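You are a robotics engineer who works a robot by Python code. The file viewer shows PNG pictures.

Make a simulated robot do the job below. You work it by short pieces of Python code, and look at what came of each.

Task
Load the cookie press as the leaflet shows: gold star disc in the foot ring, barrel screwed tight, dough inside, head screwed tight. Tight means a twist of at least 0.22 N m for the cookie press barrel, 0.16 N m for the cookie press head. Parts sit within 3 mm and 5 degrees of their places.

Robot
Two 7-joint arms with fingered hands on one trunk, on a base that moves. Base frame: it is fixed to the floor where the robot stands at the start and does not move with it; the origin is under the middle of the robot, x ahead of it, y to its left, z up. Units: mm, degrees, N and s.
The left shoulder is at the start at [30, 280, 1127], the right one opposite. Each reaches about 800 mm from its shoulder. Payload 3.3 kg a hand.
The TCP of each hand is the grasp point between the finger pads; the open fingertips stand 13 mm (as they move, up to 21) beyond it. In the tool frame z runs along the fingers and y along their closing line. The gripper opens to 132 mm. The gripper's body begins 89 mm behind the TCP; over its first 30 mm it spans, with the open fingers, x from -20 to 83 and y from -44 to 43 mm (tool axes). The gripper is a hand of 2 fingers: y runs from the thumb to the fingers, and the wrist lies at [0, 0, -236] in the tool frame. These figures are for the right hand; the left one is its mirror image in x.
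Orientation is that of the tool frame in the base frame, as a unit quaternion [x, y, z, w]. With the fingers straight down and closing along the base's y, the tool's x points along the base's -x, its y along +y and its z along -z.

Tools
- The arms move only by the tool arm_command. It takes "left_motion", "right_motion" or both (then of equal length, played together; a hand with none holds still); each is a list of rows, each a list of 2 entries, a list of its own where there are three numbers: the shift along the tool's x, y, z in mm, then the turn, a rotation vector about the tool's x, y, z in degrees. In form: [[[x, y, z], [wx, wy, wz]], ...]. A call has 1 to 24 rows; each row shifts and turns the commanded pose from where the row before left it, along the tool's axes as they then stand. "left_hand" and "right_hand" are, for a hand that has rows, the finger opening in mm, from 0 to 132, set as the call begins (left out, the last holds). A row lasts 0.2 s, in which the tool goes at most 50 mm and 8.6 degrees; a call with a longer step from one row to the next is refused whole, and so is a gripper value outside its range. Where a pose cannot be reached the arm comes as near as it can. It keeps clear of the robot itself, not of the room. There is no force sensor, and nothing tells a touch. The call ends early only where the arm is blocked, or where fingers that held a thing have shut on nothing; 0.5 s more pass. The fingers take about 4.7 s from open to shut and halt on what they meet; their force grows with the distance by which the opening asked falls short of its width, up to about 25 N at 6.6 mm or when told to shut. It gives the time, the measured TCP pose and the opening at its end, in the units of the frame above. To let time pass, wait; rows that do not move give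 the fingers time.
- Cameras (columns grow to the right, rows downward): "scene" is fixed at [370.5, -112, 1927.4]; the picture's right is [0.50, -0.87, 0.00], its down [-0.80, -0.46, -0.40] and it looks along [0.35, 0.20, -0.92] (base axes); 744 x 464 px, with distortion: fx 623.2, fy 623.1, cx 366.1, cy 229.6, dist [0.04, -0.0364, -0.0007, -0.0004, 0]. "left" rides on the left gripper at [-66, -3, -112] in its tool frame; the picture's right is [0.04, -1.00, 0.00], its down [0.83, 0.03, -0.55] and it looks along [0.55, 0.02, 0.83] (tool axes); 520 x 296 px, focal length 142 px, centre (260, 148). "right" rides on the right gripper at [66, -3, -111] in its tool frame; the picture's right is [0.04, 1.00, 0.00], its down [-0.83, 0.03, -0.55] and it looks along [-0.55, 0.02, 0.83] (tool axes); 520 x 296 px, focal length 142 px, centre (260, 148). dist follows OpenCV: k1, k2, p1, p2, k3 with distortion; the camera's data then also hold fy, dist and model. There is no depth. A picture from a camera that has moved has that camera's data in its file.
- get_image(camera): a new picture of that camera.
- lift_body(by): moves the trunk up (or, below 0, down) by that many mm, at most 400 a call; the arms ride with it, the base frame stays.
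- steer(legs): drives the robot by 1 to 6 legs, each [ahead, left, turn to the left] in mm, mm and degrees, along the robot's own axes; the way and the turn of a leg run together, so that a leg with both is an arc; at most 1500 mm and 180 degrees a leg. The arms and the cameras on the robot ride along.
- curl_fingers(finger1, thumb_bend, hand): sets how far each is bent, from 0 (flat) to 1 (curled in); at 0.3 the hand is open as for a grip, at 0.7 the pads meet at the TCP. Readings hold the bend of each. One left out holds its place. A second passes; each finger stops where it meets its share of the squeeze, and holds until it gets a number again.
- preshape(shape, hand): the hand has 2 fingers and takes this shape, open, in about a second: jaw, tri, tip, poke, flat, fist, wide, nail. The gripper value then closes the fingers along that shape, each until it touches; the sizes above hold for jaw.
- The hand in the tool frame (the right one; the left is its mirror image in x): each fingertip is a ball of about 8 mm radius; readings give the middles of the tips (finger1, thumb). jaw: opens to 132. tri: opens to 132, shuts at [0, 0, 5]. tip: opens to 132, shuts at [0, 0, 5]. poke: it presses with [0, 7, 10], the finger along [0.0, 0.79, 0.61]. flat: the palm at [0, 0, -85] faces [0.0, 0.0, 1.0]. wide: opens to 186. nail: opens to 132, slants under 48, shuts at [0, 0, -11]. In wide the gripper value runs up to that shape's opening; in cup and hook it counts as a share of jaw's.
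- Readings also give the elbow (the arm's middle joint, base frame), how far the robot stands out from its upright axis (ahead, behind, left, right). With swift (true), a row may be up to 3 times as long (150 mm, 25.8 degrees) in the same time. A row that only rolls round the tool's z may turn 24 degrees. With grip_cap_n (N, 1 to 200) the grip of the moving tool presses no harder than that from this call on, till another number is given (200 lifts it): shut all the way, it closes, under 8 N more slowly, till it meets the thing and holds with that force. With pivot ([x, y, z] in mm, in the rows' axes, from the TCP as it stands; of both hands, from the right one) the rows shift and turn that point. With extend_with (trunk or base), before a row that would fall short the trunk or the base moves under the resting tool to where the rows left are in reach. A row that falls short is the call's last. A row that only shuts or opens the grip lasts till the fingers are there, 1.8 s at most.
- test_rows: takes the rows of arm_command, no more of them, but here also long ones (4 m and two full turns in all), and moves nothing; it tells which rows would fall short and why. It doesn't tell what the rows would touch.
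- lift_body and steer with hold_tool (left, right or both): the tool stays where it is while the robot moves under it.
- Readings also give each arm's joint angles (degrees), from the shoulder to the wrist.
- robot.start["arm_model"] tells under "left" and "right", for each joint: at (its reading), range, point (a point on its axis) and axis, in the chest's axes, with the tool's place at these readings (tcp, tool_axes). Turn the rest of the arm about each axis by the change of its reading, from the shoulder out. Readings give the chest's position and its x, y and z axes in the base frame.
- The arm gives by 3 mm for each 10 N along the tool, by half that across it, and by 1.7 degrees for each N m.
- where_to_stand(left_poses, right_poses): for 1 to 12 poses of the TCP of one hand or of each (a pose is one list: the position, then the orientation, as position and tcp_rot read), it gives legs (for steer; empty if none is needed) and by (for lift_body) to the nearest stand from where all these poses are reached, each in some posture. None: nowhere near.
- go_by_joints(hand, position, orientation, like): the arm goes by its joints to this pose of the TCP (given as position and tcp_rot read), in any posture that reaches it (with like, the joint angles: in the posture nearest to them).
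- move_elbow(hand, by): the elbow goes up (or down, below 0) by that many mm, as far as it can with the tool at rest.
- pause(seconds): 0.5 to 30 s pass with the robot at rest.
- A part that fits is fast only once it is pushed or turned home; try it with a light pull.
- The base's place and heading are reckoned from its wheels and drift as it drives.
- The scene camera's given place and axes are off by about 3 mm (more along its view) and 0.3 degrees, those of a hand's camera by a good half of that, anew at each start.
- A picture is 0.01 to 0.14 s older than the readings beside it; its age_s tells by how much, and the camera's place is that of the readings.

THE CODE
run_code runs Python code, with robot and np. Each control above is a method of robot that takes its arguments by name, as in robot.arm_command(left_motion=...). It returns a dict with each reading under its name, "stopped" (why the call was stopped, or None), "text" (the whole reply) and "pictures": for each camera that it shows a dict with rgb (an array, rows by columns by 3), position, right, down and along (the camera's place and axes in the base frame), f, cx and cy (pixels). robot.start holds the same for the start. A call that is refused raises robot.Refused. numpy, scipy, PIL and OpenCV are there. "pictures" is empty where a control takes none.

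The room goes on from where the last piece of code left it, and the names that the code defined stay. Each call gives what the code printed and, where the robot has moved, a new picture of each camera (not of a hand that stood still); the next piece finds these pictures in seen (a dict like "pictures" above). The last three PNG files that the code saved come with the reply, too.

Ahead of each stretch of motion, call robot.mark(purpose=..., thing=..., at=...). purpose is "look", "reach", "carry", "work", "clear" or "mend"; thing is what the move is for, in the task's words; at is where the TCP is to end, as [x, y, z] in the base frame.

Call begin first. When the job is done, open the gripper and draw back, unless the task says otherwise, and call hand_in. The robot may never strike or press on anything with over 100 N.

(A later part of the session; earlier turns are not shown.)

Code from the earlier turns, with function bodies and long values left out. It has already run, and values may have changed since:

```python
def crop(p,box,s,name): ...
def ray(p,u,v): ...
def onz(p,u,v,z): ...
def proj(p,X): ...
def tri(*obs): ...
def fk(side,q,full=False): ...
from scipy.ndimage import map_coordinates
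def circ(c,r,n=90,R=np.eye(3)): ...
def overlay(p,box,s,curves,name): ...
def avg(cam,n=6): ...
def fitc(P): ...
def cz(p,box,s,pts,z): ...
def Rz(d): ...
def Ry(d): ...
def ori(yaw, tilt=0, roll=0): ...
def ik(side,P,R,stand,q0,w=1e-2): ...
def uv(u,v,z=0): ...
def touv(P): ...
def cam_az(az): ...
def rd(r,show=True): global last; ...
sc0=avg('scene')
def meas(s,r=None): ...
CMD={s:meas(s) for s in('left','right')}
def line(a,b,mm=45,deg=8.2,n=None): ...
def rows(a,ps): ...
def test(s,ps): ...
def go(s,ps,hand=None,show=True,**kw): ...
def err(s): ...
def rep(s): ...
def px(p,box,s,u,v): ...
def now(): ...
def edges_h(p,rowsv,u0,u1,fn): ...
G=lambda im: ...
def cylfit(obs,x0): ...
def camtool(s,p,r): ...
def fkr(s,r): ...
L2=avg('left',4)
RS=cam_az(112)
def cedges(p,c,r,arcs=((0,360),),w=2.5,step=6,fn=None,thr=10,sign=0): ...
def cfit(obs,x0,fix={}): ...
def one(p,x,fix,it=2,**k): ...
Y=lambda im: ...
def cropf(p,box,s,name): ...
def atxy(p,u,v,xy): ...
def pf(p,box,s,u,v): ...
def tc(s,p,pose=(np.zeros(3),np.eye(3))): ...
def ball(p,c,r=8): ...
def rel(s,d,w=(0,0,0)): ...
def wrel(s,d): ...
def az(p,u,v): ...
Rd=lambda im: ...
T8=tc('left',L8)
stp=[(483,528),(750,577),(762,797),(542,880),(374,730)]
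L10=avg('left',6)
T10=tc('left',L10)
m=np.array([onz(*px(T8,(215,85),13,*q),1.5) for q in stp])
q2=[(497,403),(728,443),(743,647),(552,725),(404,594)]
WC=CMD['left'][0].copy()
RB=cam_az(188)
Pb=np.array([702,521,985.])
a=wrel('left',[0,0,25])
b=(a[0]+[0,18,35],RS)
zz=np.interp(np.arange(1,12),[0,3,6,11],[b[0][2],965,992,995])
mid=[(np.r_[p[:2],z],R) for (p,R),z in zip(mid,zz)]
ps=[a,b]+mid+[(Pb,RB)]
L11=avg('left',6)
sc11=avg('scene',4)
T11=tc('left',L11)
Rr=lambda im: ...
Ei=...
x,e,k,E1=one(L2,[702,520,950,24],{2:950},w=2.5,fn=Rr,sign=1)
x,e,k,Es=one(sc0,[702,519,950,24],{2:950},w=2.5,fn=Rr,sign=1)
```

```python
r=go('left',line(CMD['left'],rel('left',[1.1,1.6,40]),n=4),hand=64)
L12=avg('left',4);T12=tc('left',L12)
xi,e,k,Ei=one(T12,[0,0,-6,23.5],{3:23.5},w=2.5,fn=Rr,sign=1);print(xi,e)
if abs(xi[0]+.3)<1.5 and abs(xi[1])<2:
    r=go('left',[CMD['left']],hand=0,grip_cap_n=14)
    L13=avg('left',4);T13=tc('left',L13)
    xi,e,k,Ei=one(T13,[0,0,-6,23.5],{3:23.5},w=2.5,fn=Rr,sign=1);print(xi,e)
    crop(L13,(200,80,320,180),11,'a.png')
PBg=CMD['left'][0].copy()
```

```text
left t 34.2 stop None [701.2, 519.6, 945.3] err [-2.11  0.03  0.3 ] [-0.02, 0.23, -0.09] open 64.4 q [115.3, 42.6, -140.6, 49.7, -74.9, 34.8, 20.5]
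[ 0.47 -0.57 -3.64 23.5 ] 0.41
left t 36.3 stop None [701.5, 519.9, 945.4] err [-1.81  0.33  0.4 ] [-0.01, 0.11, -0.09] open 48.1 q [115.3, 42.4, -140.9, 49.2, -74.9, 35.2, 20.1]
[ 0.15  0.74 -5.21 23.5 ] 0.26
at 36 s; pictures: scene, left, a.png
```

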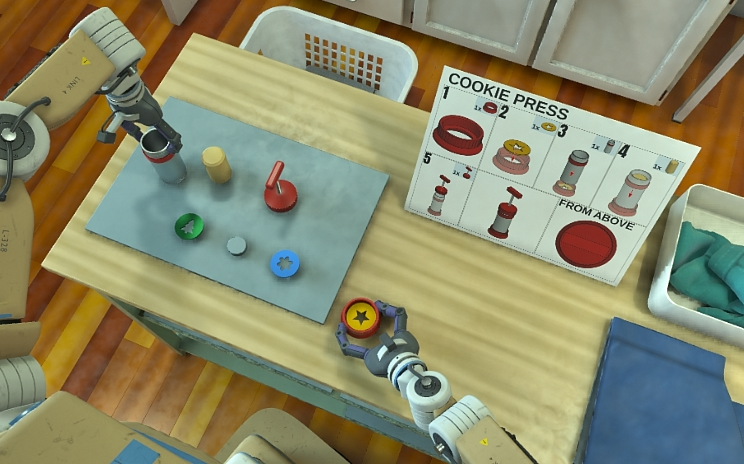

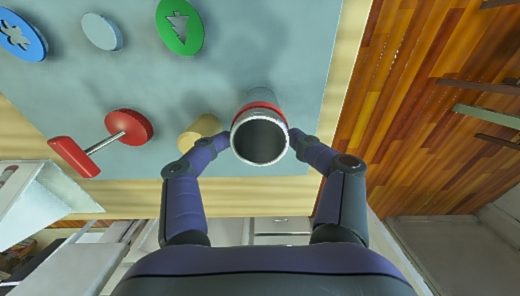

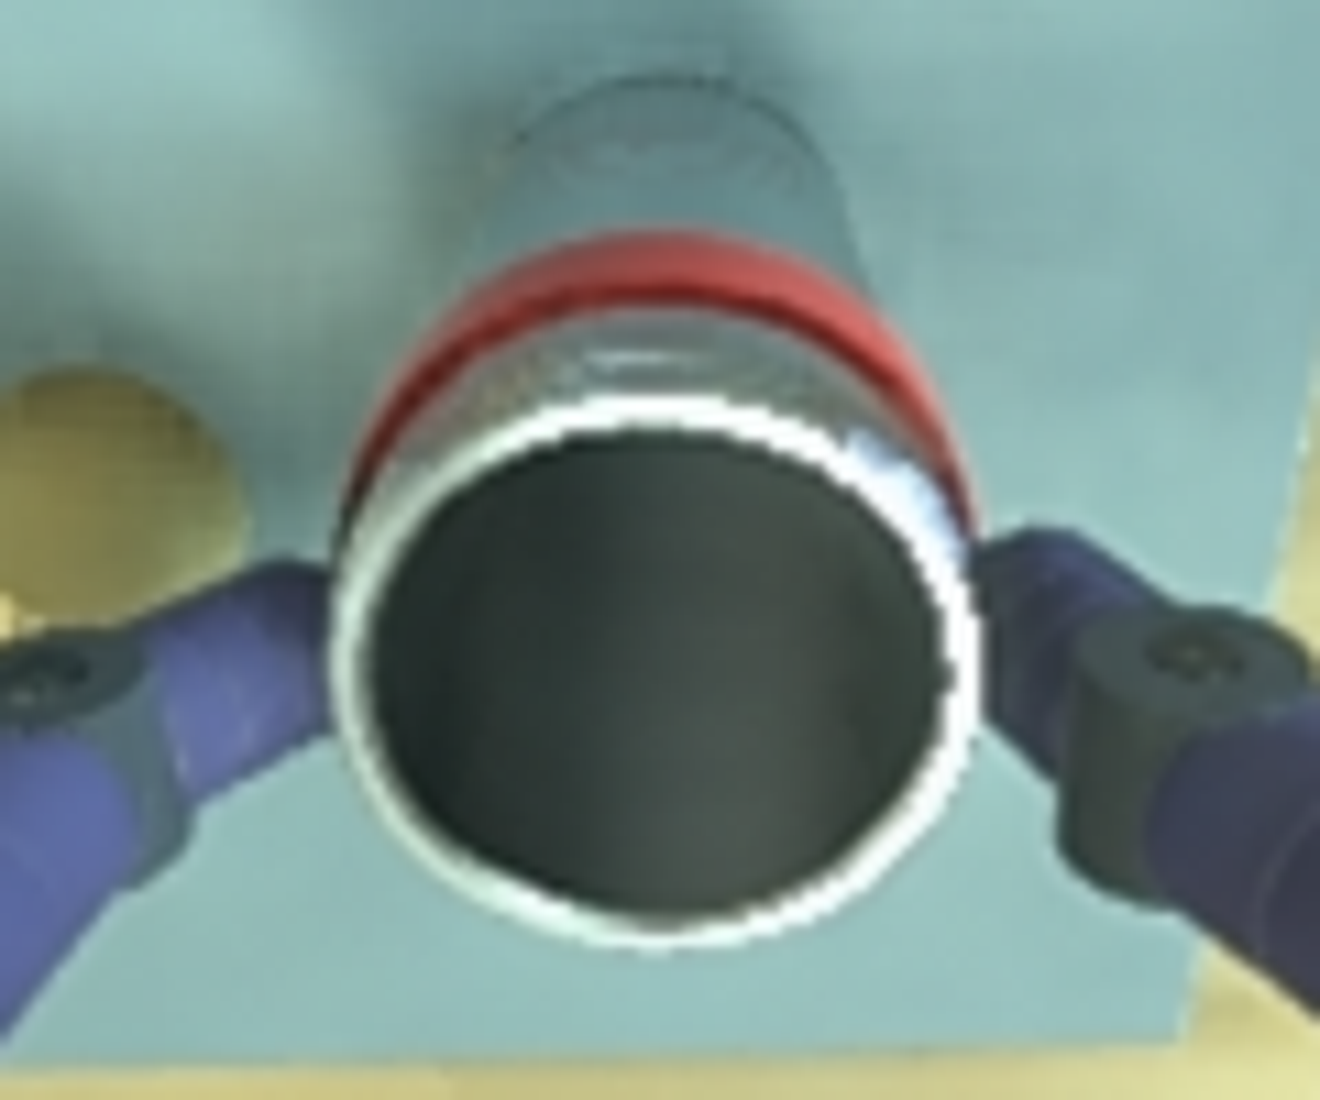

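```python
from scipy.interpolate import PchipInterpolator
def curve(pts,ns,az0,az1,azn=None,tilt=None):
    t=np.r_[0,np.cumsum(ns)];f=PchipInterpolator(t,np.array(pts,float));N=t[-1];azn=azn or (0,N)
    return [(f(k),cam_az(np.interp(k,azn,[az0,az1]))) for k in range(1,N+1)]
P0=CMD['left'][0];Pt=np.array([631,47.8,974.])
ps=curve([P0,P0+[-1,0,14],P0+[-22,-12,45],[645,440,995],[633,120,993],Pt+[0,4,10],Pt],[2,2,2,7,3,2],188,261,azn=(2,16))
print(np.array([p for p,_ in ps]))
t=robot.test_rows(left_motion=rows(CMD['left'],ps))['text'];print(t)
if t.startswith('every'):
    robot.mark(purpose='carry',thing='cookie press barrel',at=[630,48,958])
    r=go('left',ps)
    L14=avg('left',6);R14=avg('right',6);sc14=avg('scene',4)
    crop(L14,(200,65,320,175),11,'a.png');cropf(R14,(180,95,340,255),8,'b.png');crop(sc14,(300,255,440,385),8,'c.png')
```

```text
[[703.05 519.57 950.28]
 [702.31 519.57 959.  ]
 [694.9  516.12 975.83]
 [681.31 507.57 990.  ]
 [660.75 480.69 993.58]
 [645.   440.   995.  ]
 [641.73 398.06 994.96]
 [639.22 349.85 994.84]
 [637.32 298.37 994.64]
 [635.89 246.65 994.36]
 [634.79 197.67 993.99]
 [633.88 154.45 993.54]
 [633.   120.   993.  ]
 [632.08  90.17 991.25]
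 [631.32  64.57 987.9 ]
 [631.    51.8  984.  ]
 [631.    48.93 979.5 ]
 [631.    47.8  974.  ]]
every row is in reach
left fingertips at the last pose, as now bent (base frame): [[660.0, 44.0, 969.0], [597.0, 54.0, 970.0]]
Traceback (most recent call last):
  File "code32", line 12, in <module>
    r=go('left',ps)
  File "code10", line 21, in go
    r=rd(robot.arm_command(**k,**kw),False);CMD[s]=(np.array(ps[-1][0],float),ps[-1][1])
         ~~~~~~~~~~~~~~~~~^^^^^^^^^^
Refused: row 9 steps farther than a row can; nothing moved
at 36 s; pictures: scene
```

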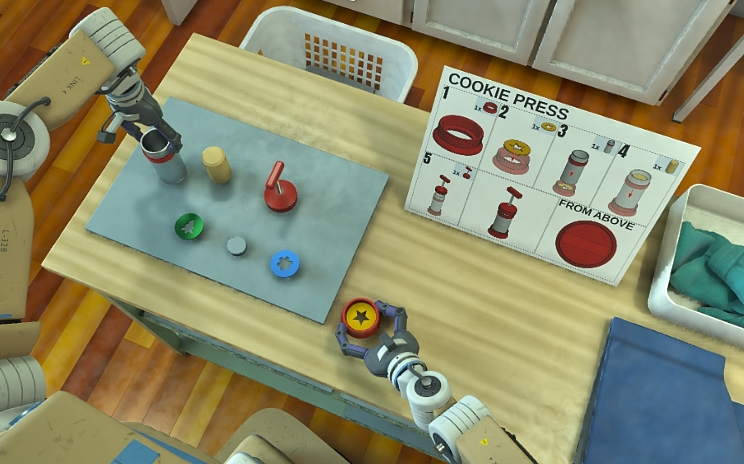

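```python
ps=curve([P0,P0+[-1,0,14],P0+[-22,-12,45],[645,440,995],[633,120,993],Pt+[0,4,10],Pt],[2,2,2,8,3,2],188,261,azn=(2,17))
r=go('left',ps)
L14=avg('left',6);R14=avg('right',6);sc14=avg('scene',4)
crop(L14,(200,65,320,175),11,'a.png');cropf(R14,(180,95,340,255),8,'b.png');crop(sc14,(300,255,440,385),8,'c.png')
```

```text
left t 41.1 stop None [629.1, 49.9, 974.3] err [-1.9  2.1  0.3] [-0.15, 0.17, -0.33] open 48.1 q [116.6, -5.7, -116.5, 68.8, -71.6, 33.5, 163.4]
at 41 s; pictures: scene, left, a.png, b.png, c.png
```

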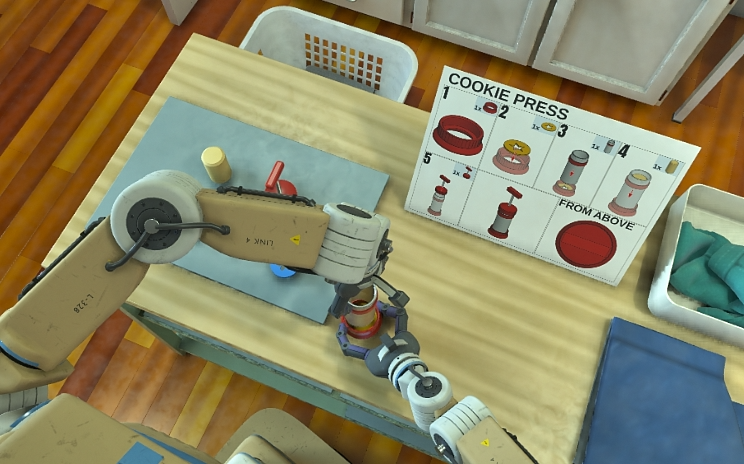

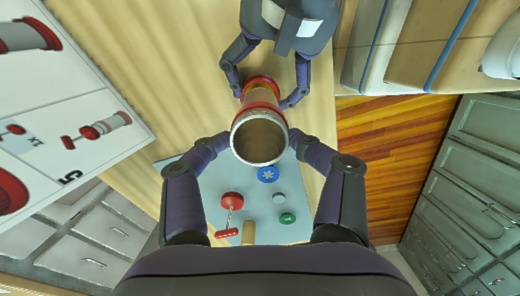

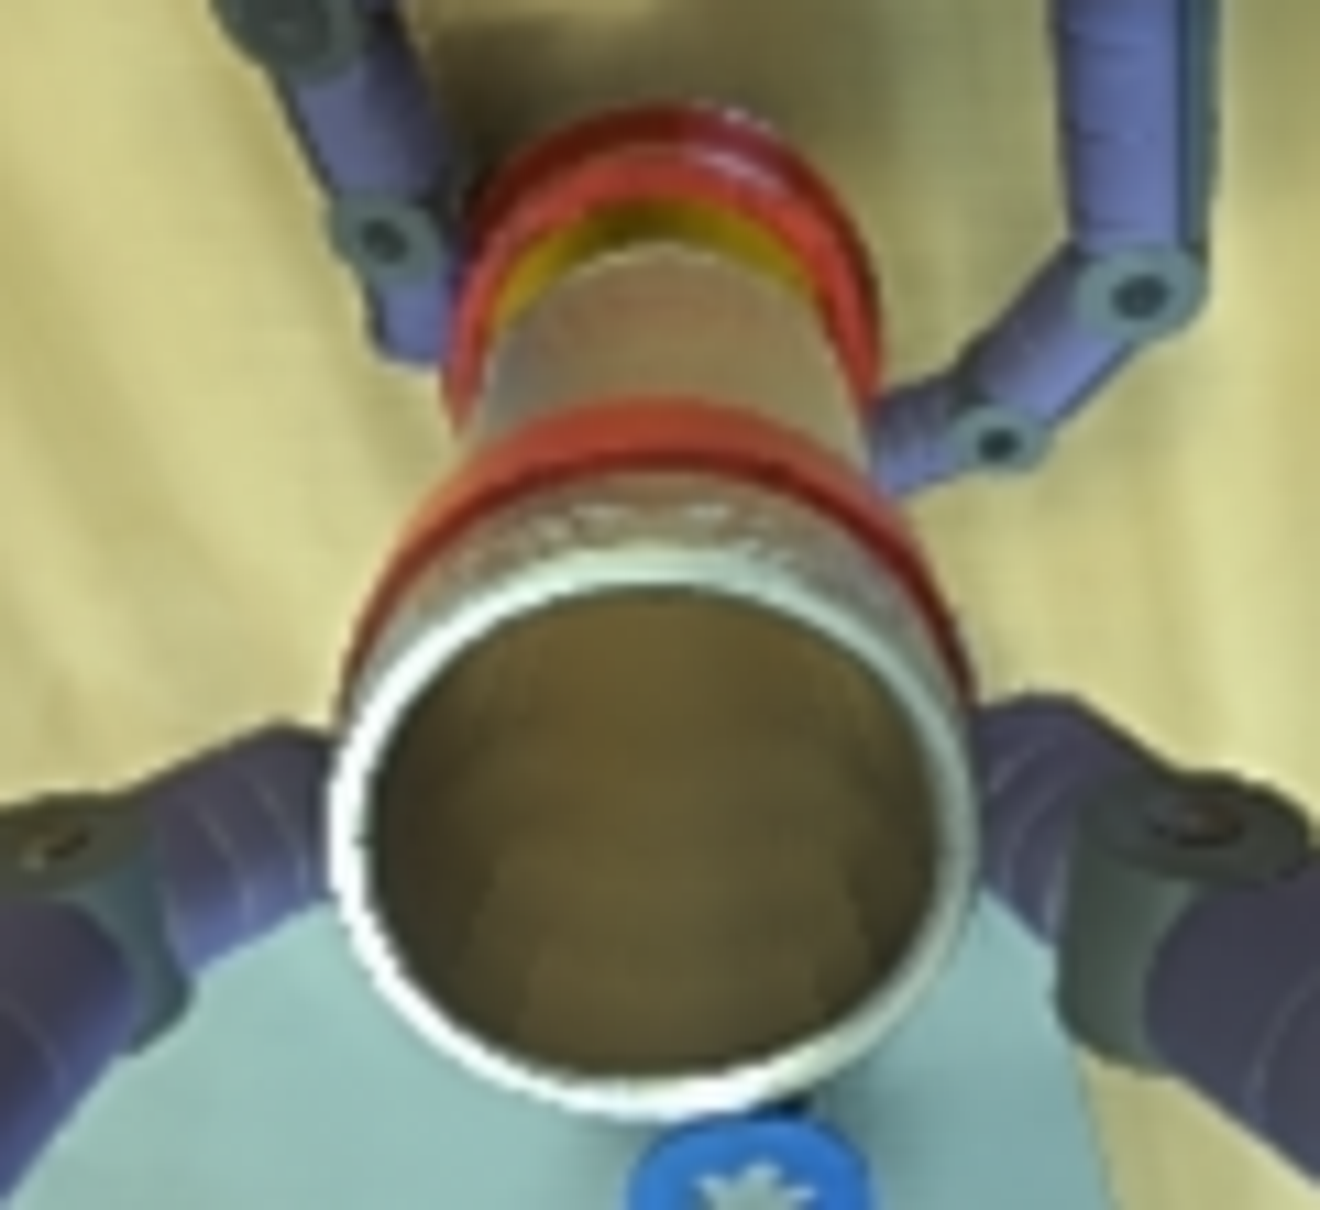

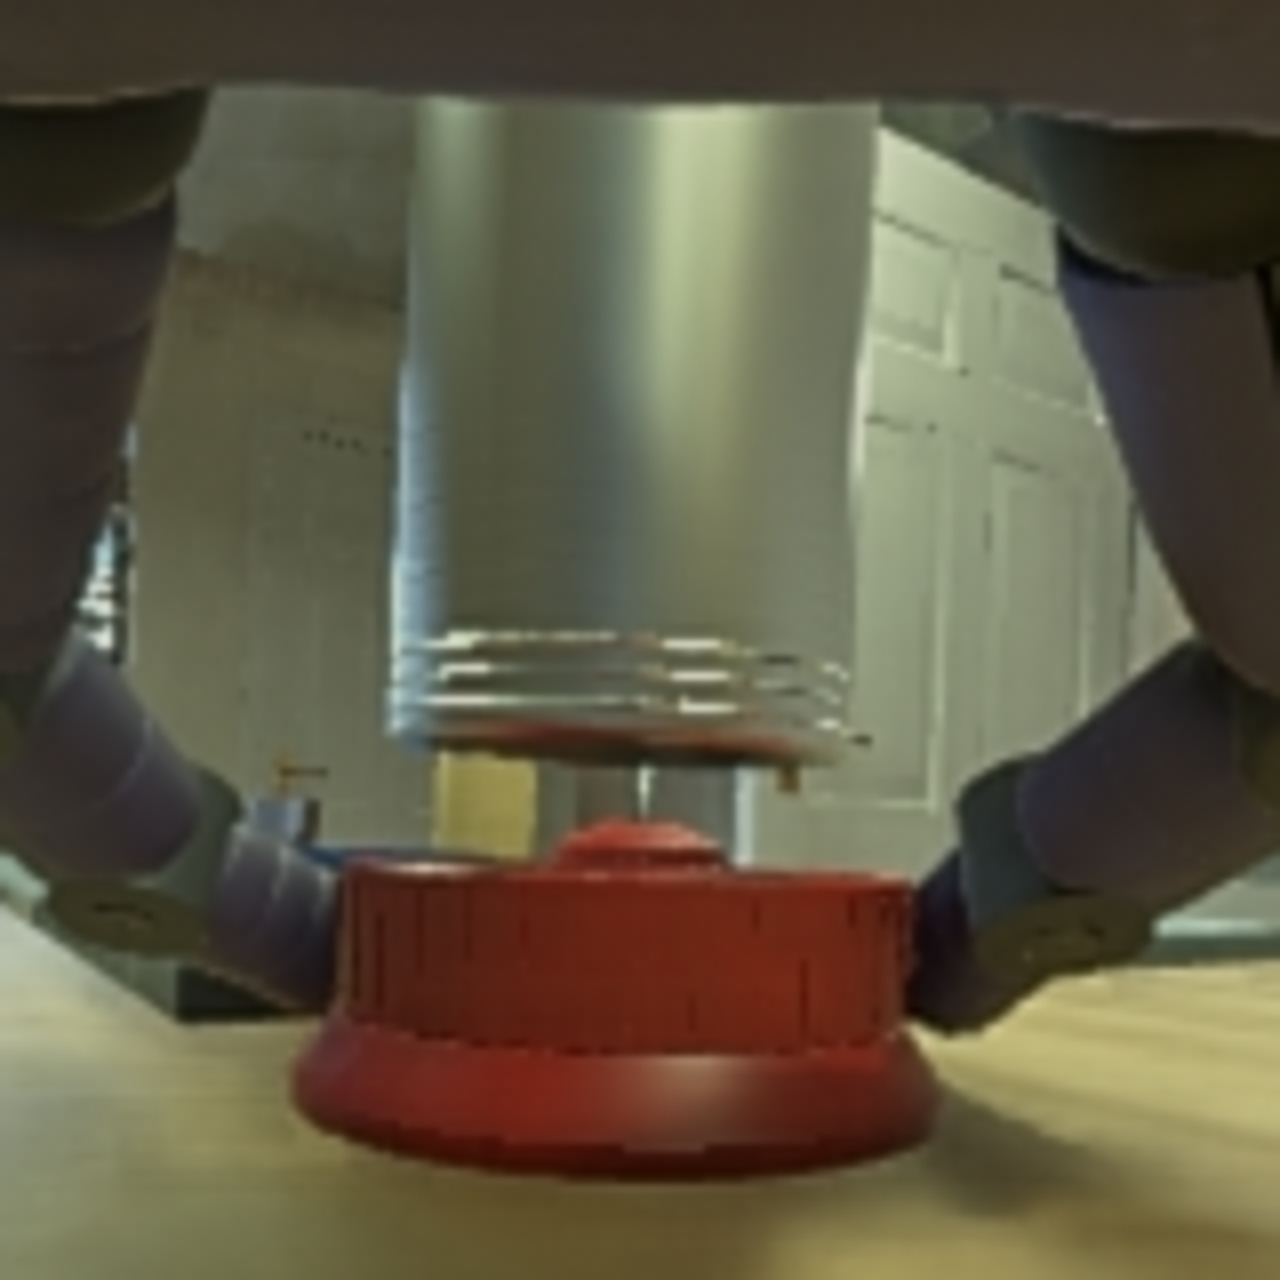

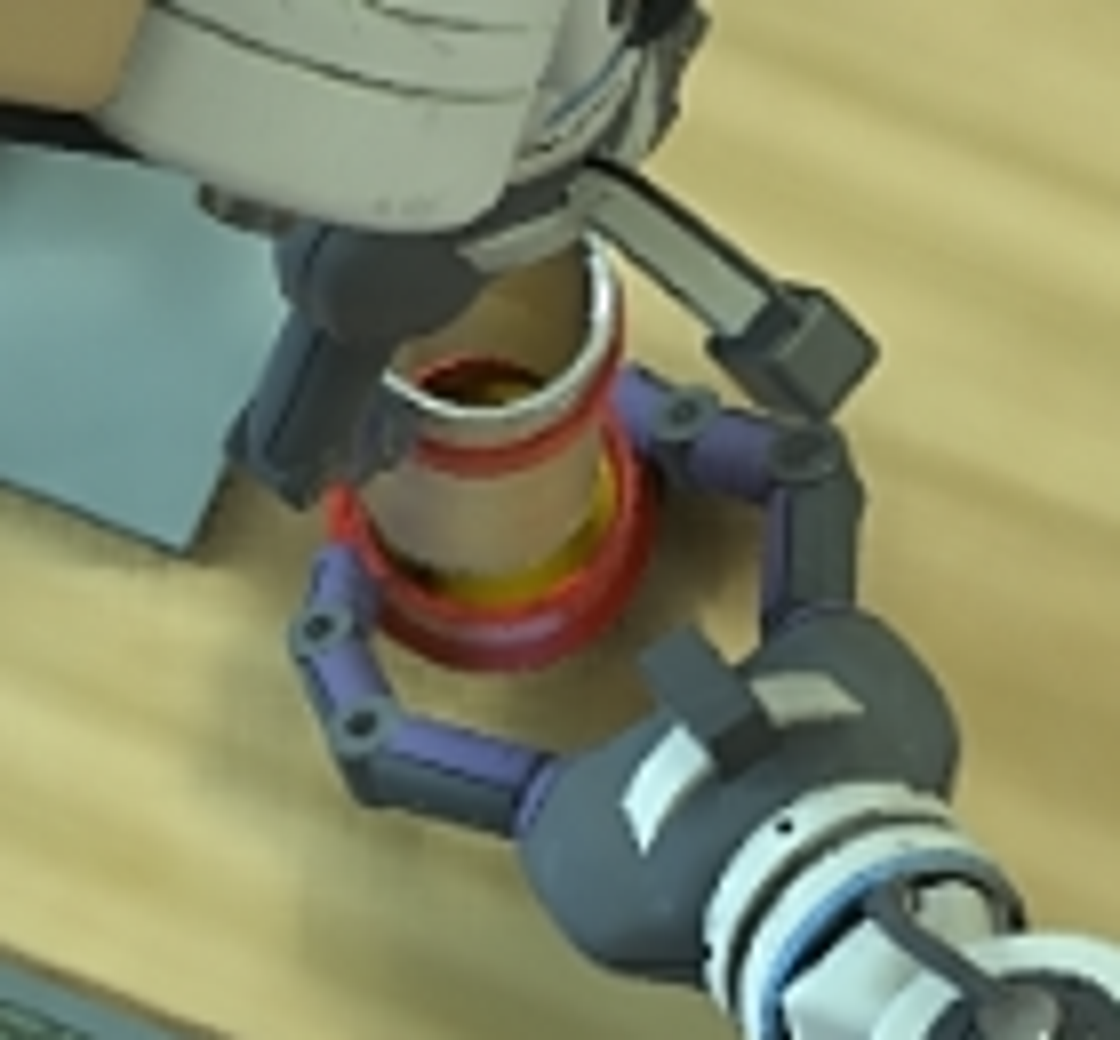

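```python
B2=(180,95,340,255)
for l,r_ in[((386,730),(851,740)),((392,570),(857,560)),((411,110),(877,150)),((337,900),(904,900))]:
    a1,a2=az(*pf(R14,B2,8,*l)),az(*pf(R14,B2,8,*r_));print((a1+a2)/2,(a1-a2)/2)
print([atxy(*pf(R14,B2,8,u,v),xy)[2] for u,v,xy in[(620,722,(617,25)),(620,760,(640,72)),(620,880,(615,20)),(600,638,(617,25)),(600,702,(617,25))]])
T14=tc('left',L14)
print('top',one(T14,[0,0,-5,23.5],{3:23.5},w=2.5,fn=G,sign=1)[:3])
Bl=lambda im:im[...,2]
for z in(115,117):
    print('bot',one(T14,[0,0,z,26.2],{2:z,3:26.2},w=2,fn=Bl,sign=-1,arcs=[(115,245)],step=4)[:3])
    print('ring in',one(T14,[0,0,z+13,28.2],{2:z+13},w=2,fn=Rd,sign=1,arcs=[(100,260)],step=4)[:3],one(T14,[0,0,z+13,28.2],{2:z+13,3:27.5},w=2,fn=Rd,sign=1,arcs=[(100,260)],step=4)[:3])
    print('flange',one(T14,[0,0,z+36,36],{2:z+36,3:36},w=2,fn=Rd,sign=-1,arcs=[(130,260)],step=4)[:3])
print('sc bot',one(sc14,[629,49,859,26.2],{2:859,3:26.2},w=1.5,fn=Bl,sign=-1,arcs=[(195,300)],step=4)[:3])
print('sc top',one(sc14,[629,49,979,26.2],{2:979.5,3:23.5},w=1.5,fn=Bl,sign=1,arcs=[(170,320)],step=4)[:3])
print('sc disc',one(sc11,[629,49,836,26.2],{2:836},w=1.5,fn=G,sign=-1,arcs=[(-100,160)],step=4)[:3])
```

```text
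64.51209657621708 11.592401966602186
64.49303953746629 11.560261508261718
64.23889487399806 11.583952114822836
64.13975407324634 14.055352608998966
[np.float64(858.1569176642697), np.float64(858.2637548872463), np.float64(843.3275336914164), np.float64(866.0386606240257), np.float64(859.9786424827877)]
top (array([-0.04,  0.89, -4.57, 23.5 ]), 0.26, 60)
bot (array([  0.99,  -0.36, 115.  ,  26.2 ]), 0.29, 33)
ring in (array([ -2.05,   0.46, 128.  ,  26.85]), 0.16, 40) (array([ -1.24,   0.42, 128.  ,  27.5 ]), 0.27, 40)
flange (array([ -2.12,   1.14, 151.  ,  36.  ]), 0.25, 33)
bot (array([  1.32,  -0.47, 117.  ,  26.2 ]), 0.29, 32)
ring in (array([ -1.48,   0.51, 130.  ,  27.11]), 0.15, 40) (array([ -0.97,   0.46, 130.  ,  27.5 ]), 0.16, 40)
flange (array([ -1.96,   1.19, 153.  ,  36.  ]), 0.29, 33)
sc bot (array([630.34,  48.85, 859.  ,  26.2 ]), 0.37, 25)
sc top (array([625.81,  47.47, 979.5 ,  23.5 ]), 0.46, 25)
sc disc (array([629.73,  47.46, 836.  ,  26.34]), 0.19, 65)
at 41 s; pictures: none, as the robot has not moved
```

```python
a=wrel('left',[.1,-2,-8]);b=wrel('left',[.1,-2,-13]);c_=wrel('left',[.1,-2,-17])
r=go('left',[a,b,c_])
L15=avg('left',4);R15=avg('right',6)
crop(L15,(220,65,300,125),15,'a.png');cropf(R15,(210,100,315,180),12,'b.png')
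```

```text
left t 42.1 stop None [628.1, 46.5, 956.8] err [-3.   0.7 -0.2] [-0.15, 0.17, -0.33] open 48.1 q [114.3, -6.1, -116.7, 68.7, -70.7, 31.5, 164.1]
at 42 s; pictures: scene, left, a.png, b.png
```

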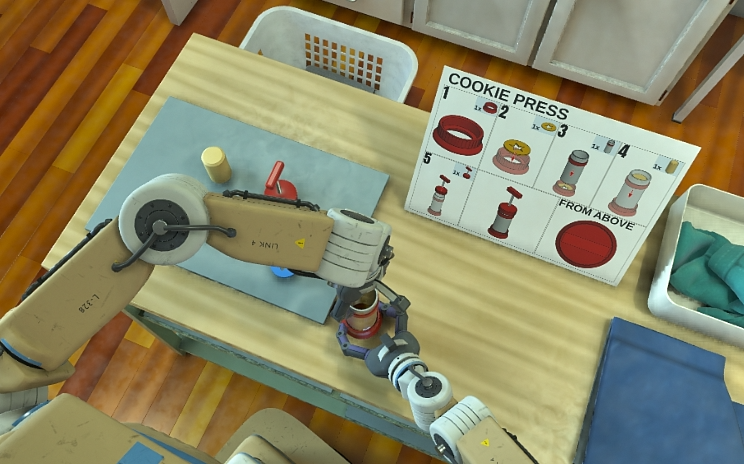

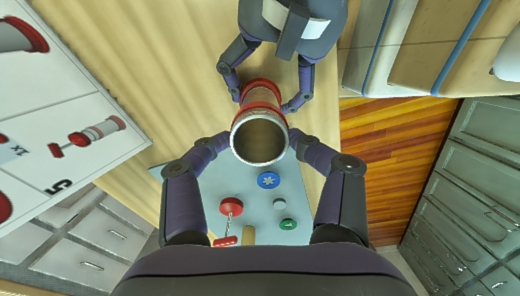

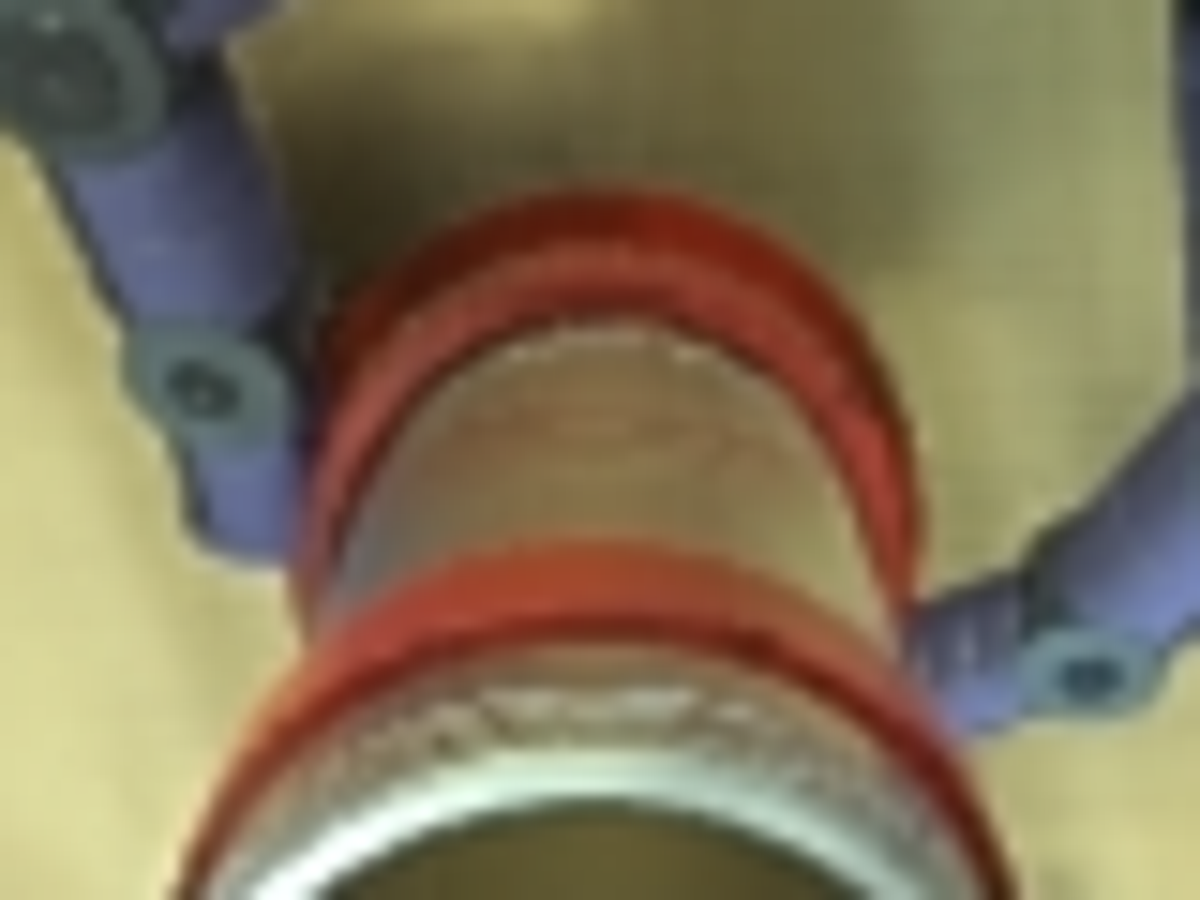

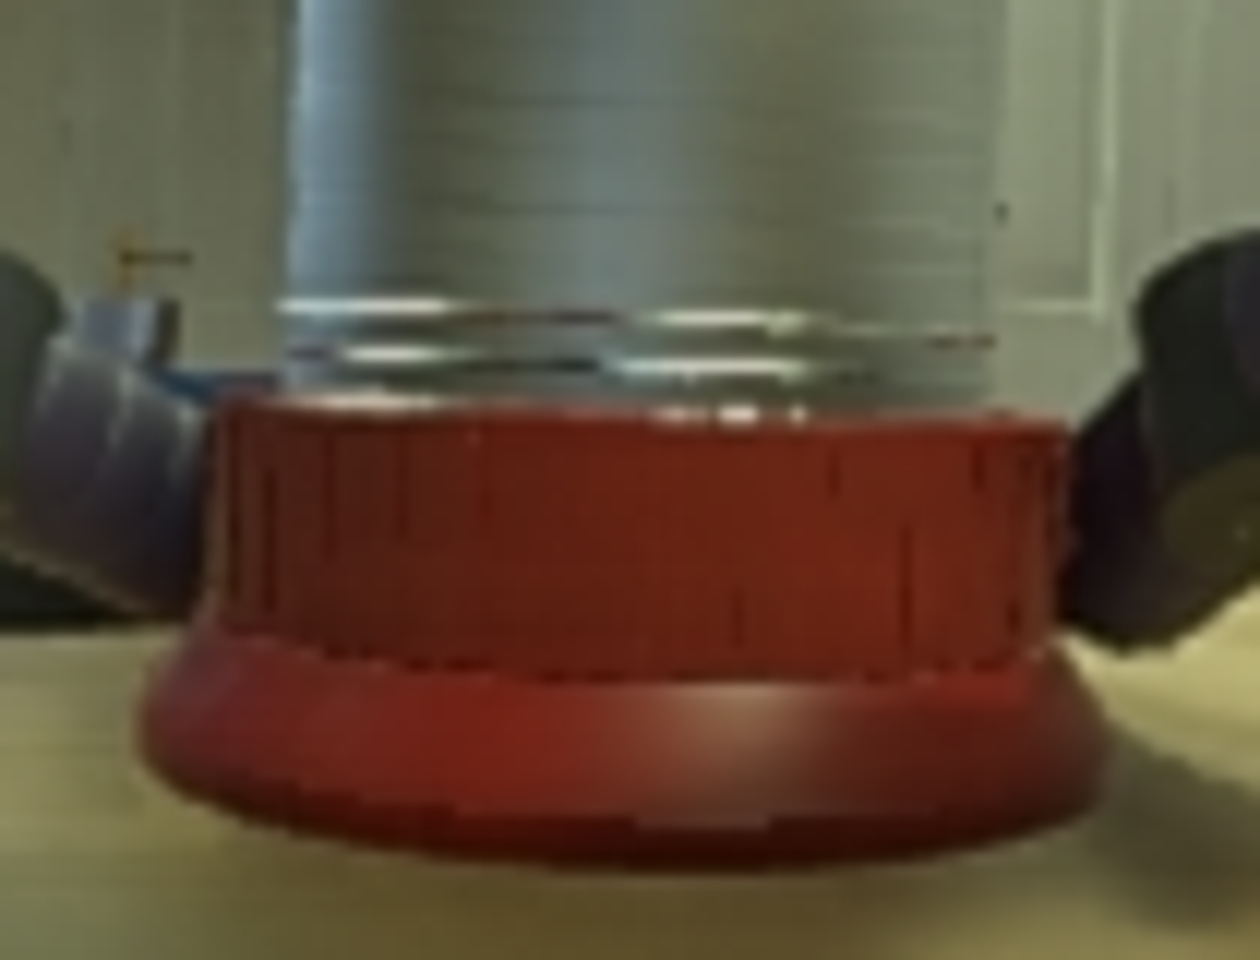

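```python
from scipy.ndimage import gaussian_filter1d
RC=dict(R14)   # the right hand rests: one fixed camera pose for all its pictures
cxy=RC['position'][:2]+26.2/np.sin(np.radians(11.58))*np.array([np.cos(np.radians(64.14)),np.sin(np.radians(64.14))])
ZS=np.arange(844,912,.1)
def unwrap(p,A=np.arange(-50,51,1.),zs=ZS,r=26.2):
    a=np.radians(244.14+A);X=np.stack(np.broadcast_arrays(cxy[0]+r*np.cos(a)[None],cxy[1]+r*np.sin(a)[None],zs[:,None]),-1)
    U=proj(RC,X.reshape(-1,3));return map_coordinates(p['rgb'].astype(float).mean(2),[U[:,1],U[:,0]],order=3).reshape(len(zs),len(A))
def prof(p):
    f=np.log(unwrap(p).clip(5)).mean(1);return f-gaussian_filter1d(f,12)
pr0=prof(R14)
def bz(p,lo=10,hi=30):
    f=prof(p);i0=np.searchsorted(ZS,871);i1=np.searchsorted(ZS,908);ds=np.arange(int(lo*10),min(int(hi*10),i0))
    c=[np.corrcoef(pr0[i0:i1],f[i0-d:i1-d])[0,1] for d in ds];k=np.argmax(c)
    from scipy.signal import find_peaks
    pk=ZS[find_peaks(f[:250],height=.06)[0]]
    return 'sunk',ds[k]/10,round(c[k],2),pk
print(bz(R14,0,5),bz(R15))
robot.mark(purpose='work',thing='cookie press barrel',at=[630,48,950])
r=go('left',line(CMD['left'],wrel('left',[.3,.3,-4]),n=2))
L16=avg('left',4);R16=avg('right',6);print(bz(R16),one(tc('left',L16),[0,0,-5,23.5],{3:23.5},w=2.5,fn=G,sign=1)[:2])
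cropf(R16,(210,100,315,180),12,'b.png')
```

```text
('sunk', np.float64(0.0), np.float64(1.0), array([846.8, 853.4, 857.3, 859.8, 862.7, 865.6])) ('sunk', np.float64(22.1), np.float64(0.59), array([846.9, 849.9]))
left t 42.8 stop None [628.5, 47.4, 953.2] err [-2.9  1.3  0.2] [-0.15, 0.17, -0.33] open 48.0 q [113.9, -6.1, -116.8, 68.5, -70.5, 31.2, 164.0]
('sunk', np.float64(25.7), np.float64(0.57), array([846.3])) (array([ 0.32,  0.78, -4.2 , 23.5 ]), 0.26)
at 43 s; pictures: scene, left, b.png
```

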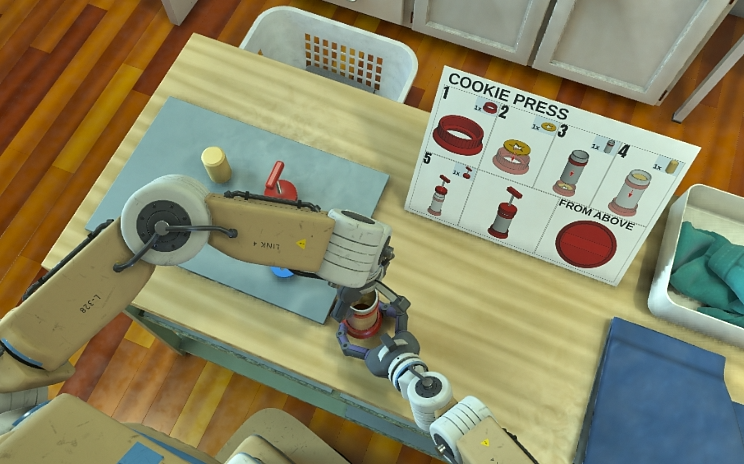

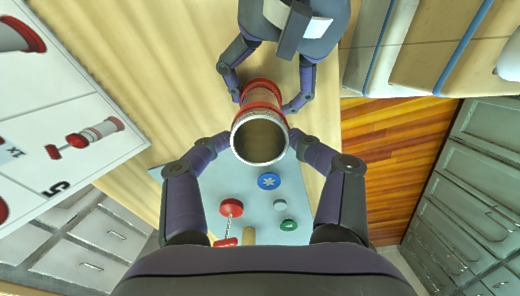

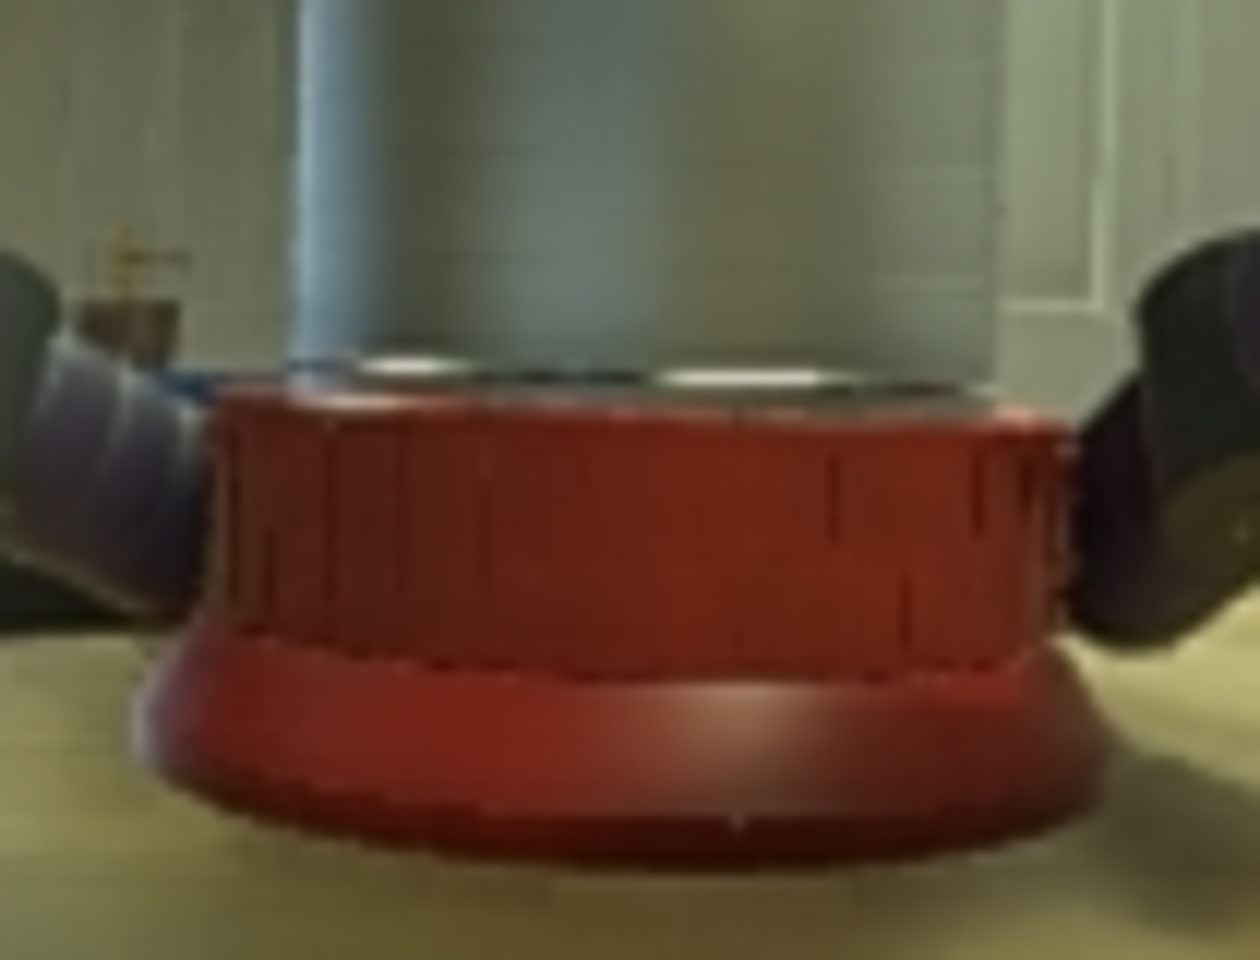

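```python
pr0=prof(R16)
def bz(p):
    f=prof(p);i0=np.searchsorted(ZS,858);i1=np.searchsorted(ZS,908);ds=np.arange(-10,80)
    c=[np.corrcoef(pr0[i0:i1],f[i0-d:i1-d])[0,1] for d in ds];k=np.argmax(c)
    return 'sunk %.1f (%.2f)'%(ds[k]/10,c[k])
def jz(): return fkr('left',last)
j16=jz()
r=go('left',line(CMD['left'],wrel('left',[0,0,-3]),n=2))
L17=avg('left',4);R17=avg('right',6);print(bz(R17),one(tc('left',L17),[0,0,-5,23.5],{3:23.5},w=2.5,fn=G,sign=1)[:2],jz()-j16,L16['position'],L17['position'])
cropf(R17,(210,100,315,180),12,'b.png')
```

```text
left t 43.4 stop None [627.5, 47.8, 953.0] err [-3.9  1.7  3. ] [-0.16, 0.01, -0.24] open 47.8 q [113.6, -6.1, -116.8, 68.4, -70.5, 30.9, 164.0]
sunk 0.4 (0.53) (array([ 0.5 ,  0.62, -4.69, 23.5 ]), 0.25) [-1.58  0.59 -1.93] [ 616.9  -17.7 1065.7] [ 616.   -18.4 1064.6]
at 43 s; pictures: scene, b.png
```

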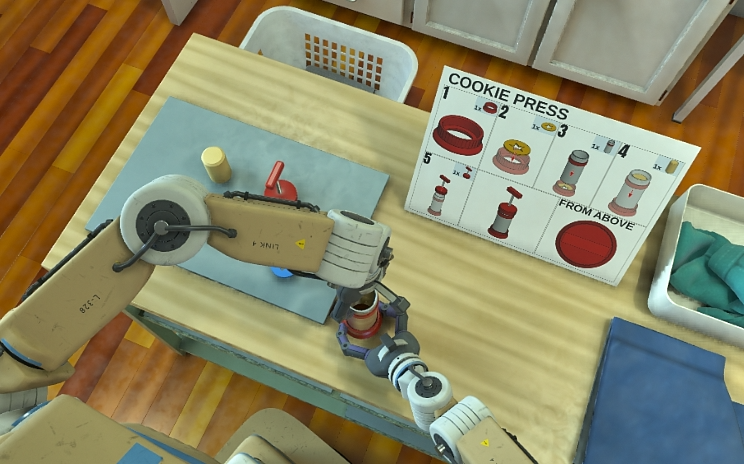

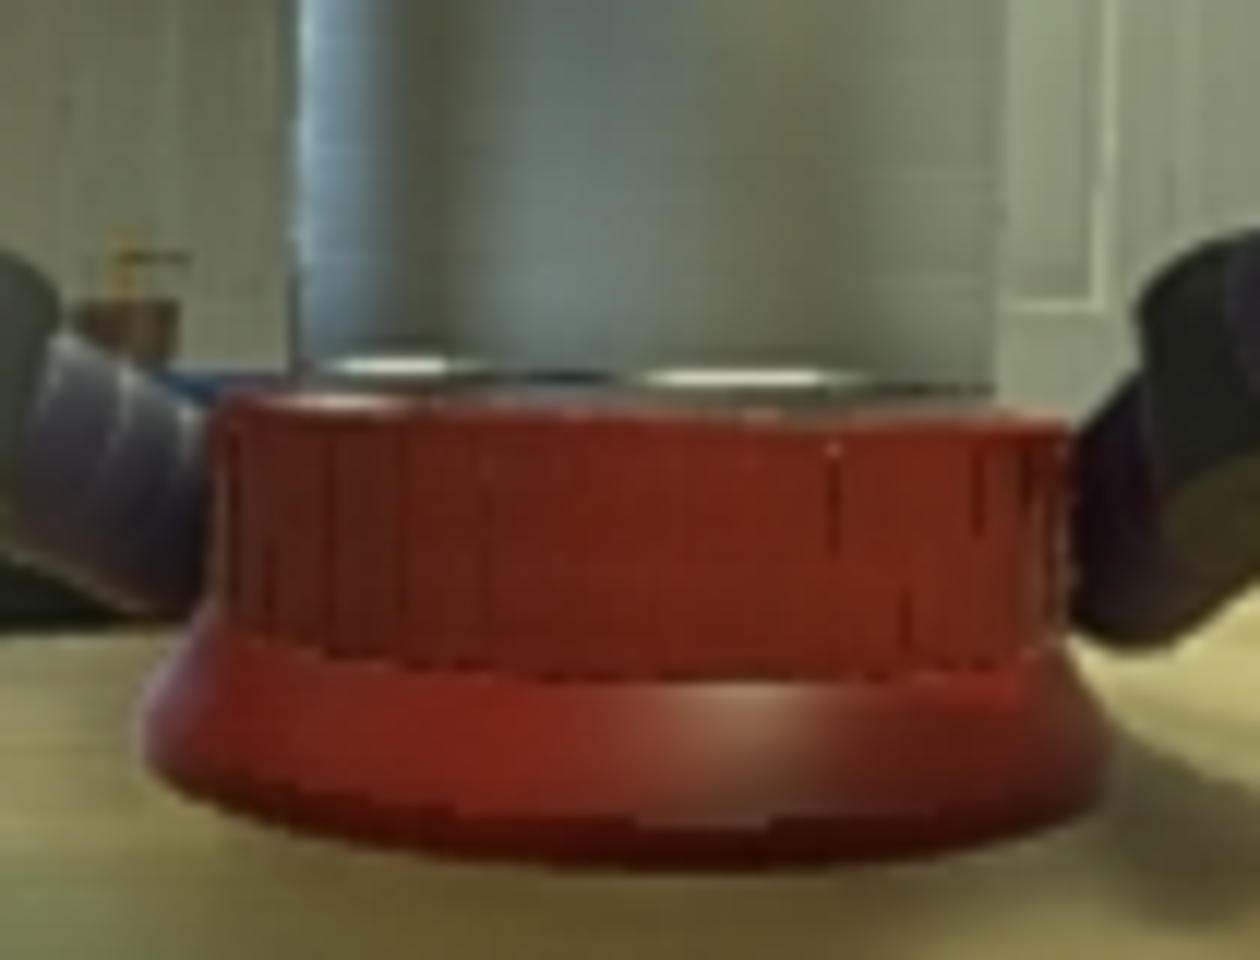

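```python
crop(L17,(230,0,350,90),10,'c.png')
X,e=tri((L17,281,56),px(sc11,(325,280),10,575,540));print(X,e,np.linalg.norm(X[:2]-[629,47.5]))
def roll(s,deg,step=18,dz=0):
    n=int(np.ceil(abs(deg)/step-1e-9));P,R=CMD[s]
    return [(P+R[:,2]*dz*k/n,R@Rz(deg*k/n)) for k in range(1,n+1)]
test('left',roll('left',324))
def ringphase(p):
    zs=np.arange(831,842,.5);U=unwrap(p,np.arange(-60,61,.25),zs,31.7);return U
def chk(name=None):
    global Lc,Rc_
    Lc=avg('left',3);Rc_=avg('right',6);f=prof(Rc_)
    print(bz(Rc_),'line',ZS[np.argmax(f[:50])].round(1),'top in tool',one(tc('left',Lc),[0,0,-5,23.5],{3:23.5},w=2.5,fn=G,sign=1)[0],'camz',Lc['position'][2],'R err',err('right')[1],last['right_joint angles'])
    if name:cropf(Rc_,(210,100,315,180),12,name)
if np.linalg.norm(X[:2]-[629,47.5])>52 or X[2]<930:
    r=go('left',roll('left',144),grip_cap_n=11);chk('b.png')
```

```text
[599.5 -12.6 931.8] [np.float64(1.7), np.float64(1.7)] 66.94968259820206
every row is in reach
left fingertips at the last pose, as now bent (base frame): [[658.0, 62.0, 945.0], [601.0, 33.0, 946.0]]
left t 45.4 stop None [629.2, 48.9, 952.8] err [-2.2  2.8  2.8] [0.22, 0.14, -0.34] open 48.4 q [120.1, -8.5, -129.5, 73.8, -54.3, 38.7, 30.1]
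sunk 1.6 (0.67) line 844.8 top in tool [ 0.06  0.1  -5.89 23.5 ] camz 1063.4 R err [0.07 0.1  0.08] [81.2, 14.0, -123.5, 87.8, 2.9, -7.7, -5.4]
at 45 s; pictures: scene, left, c.png, b.png
```

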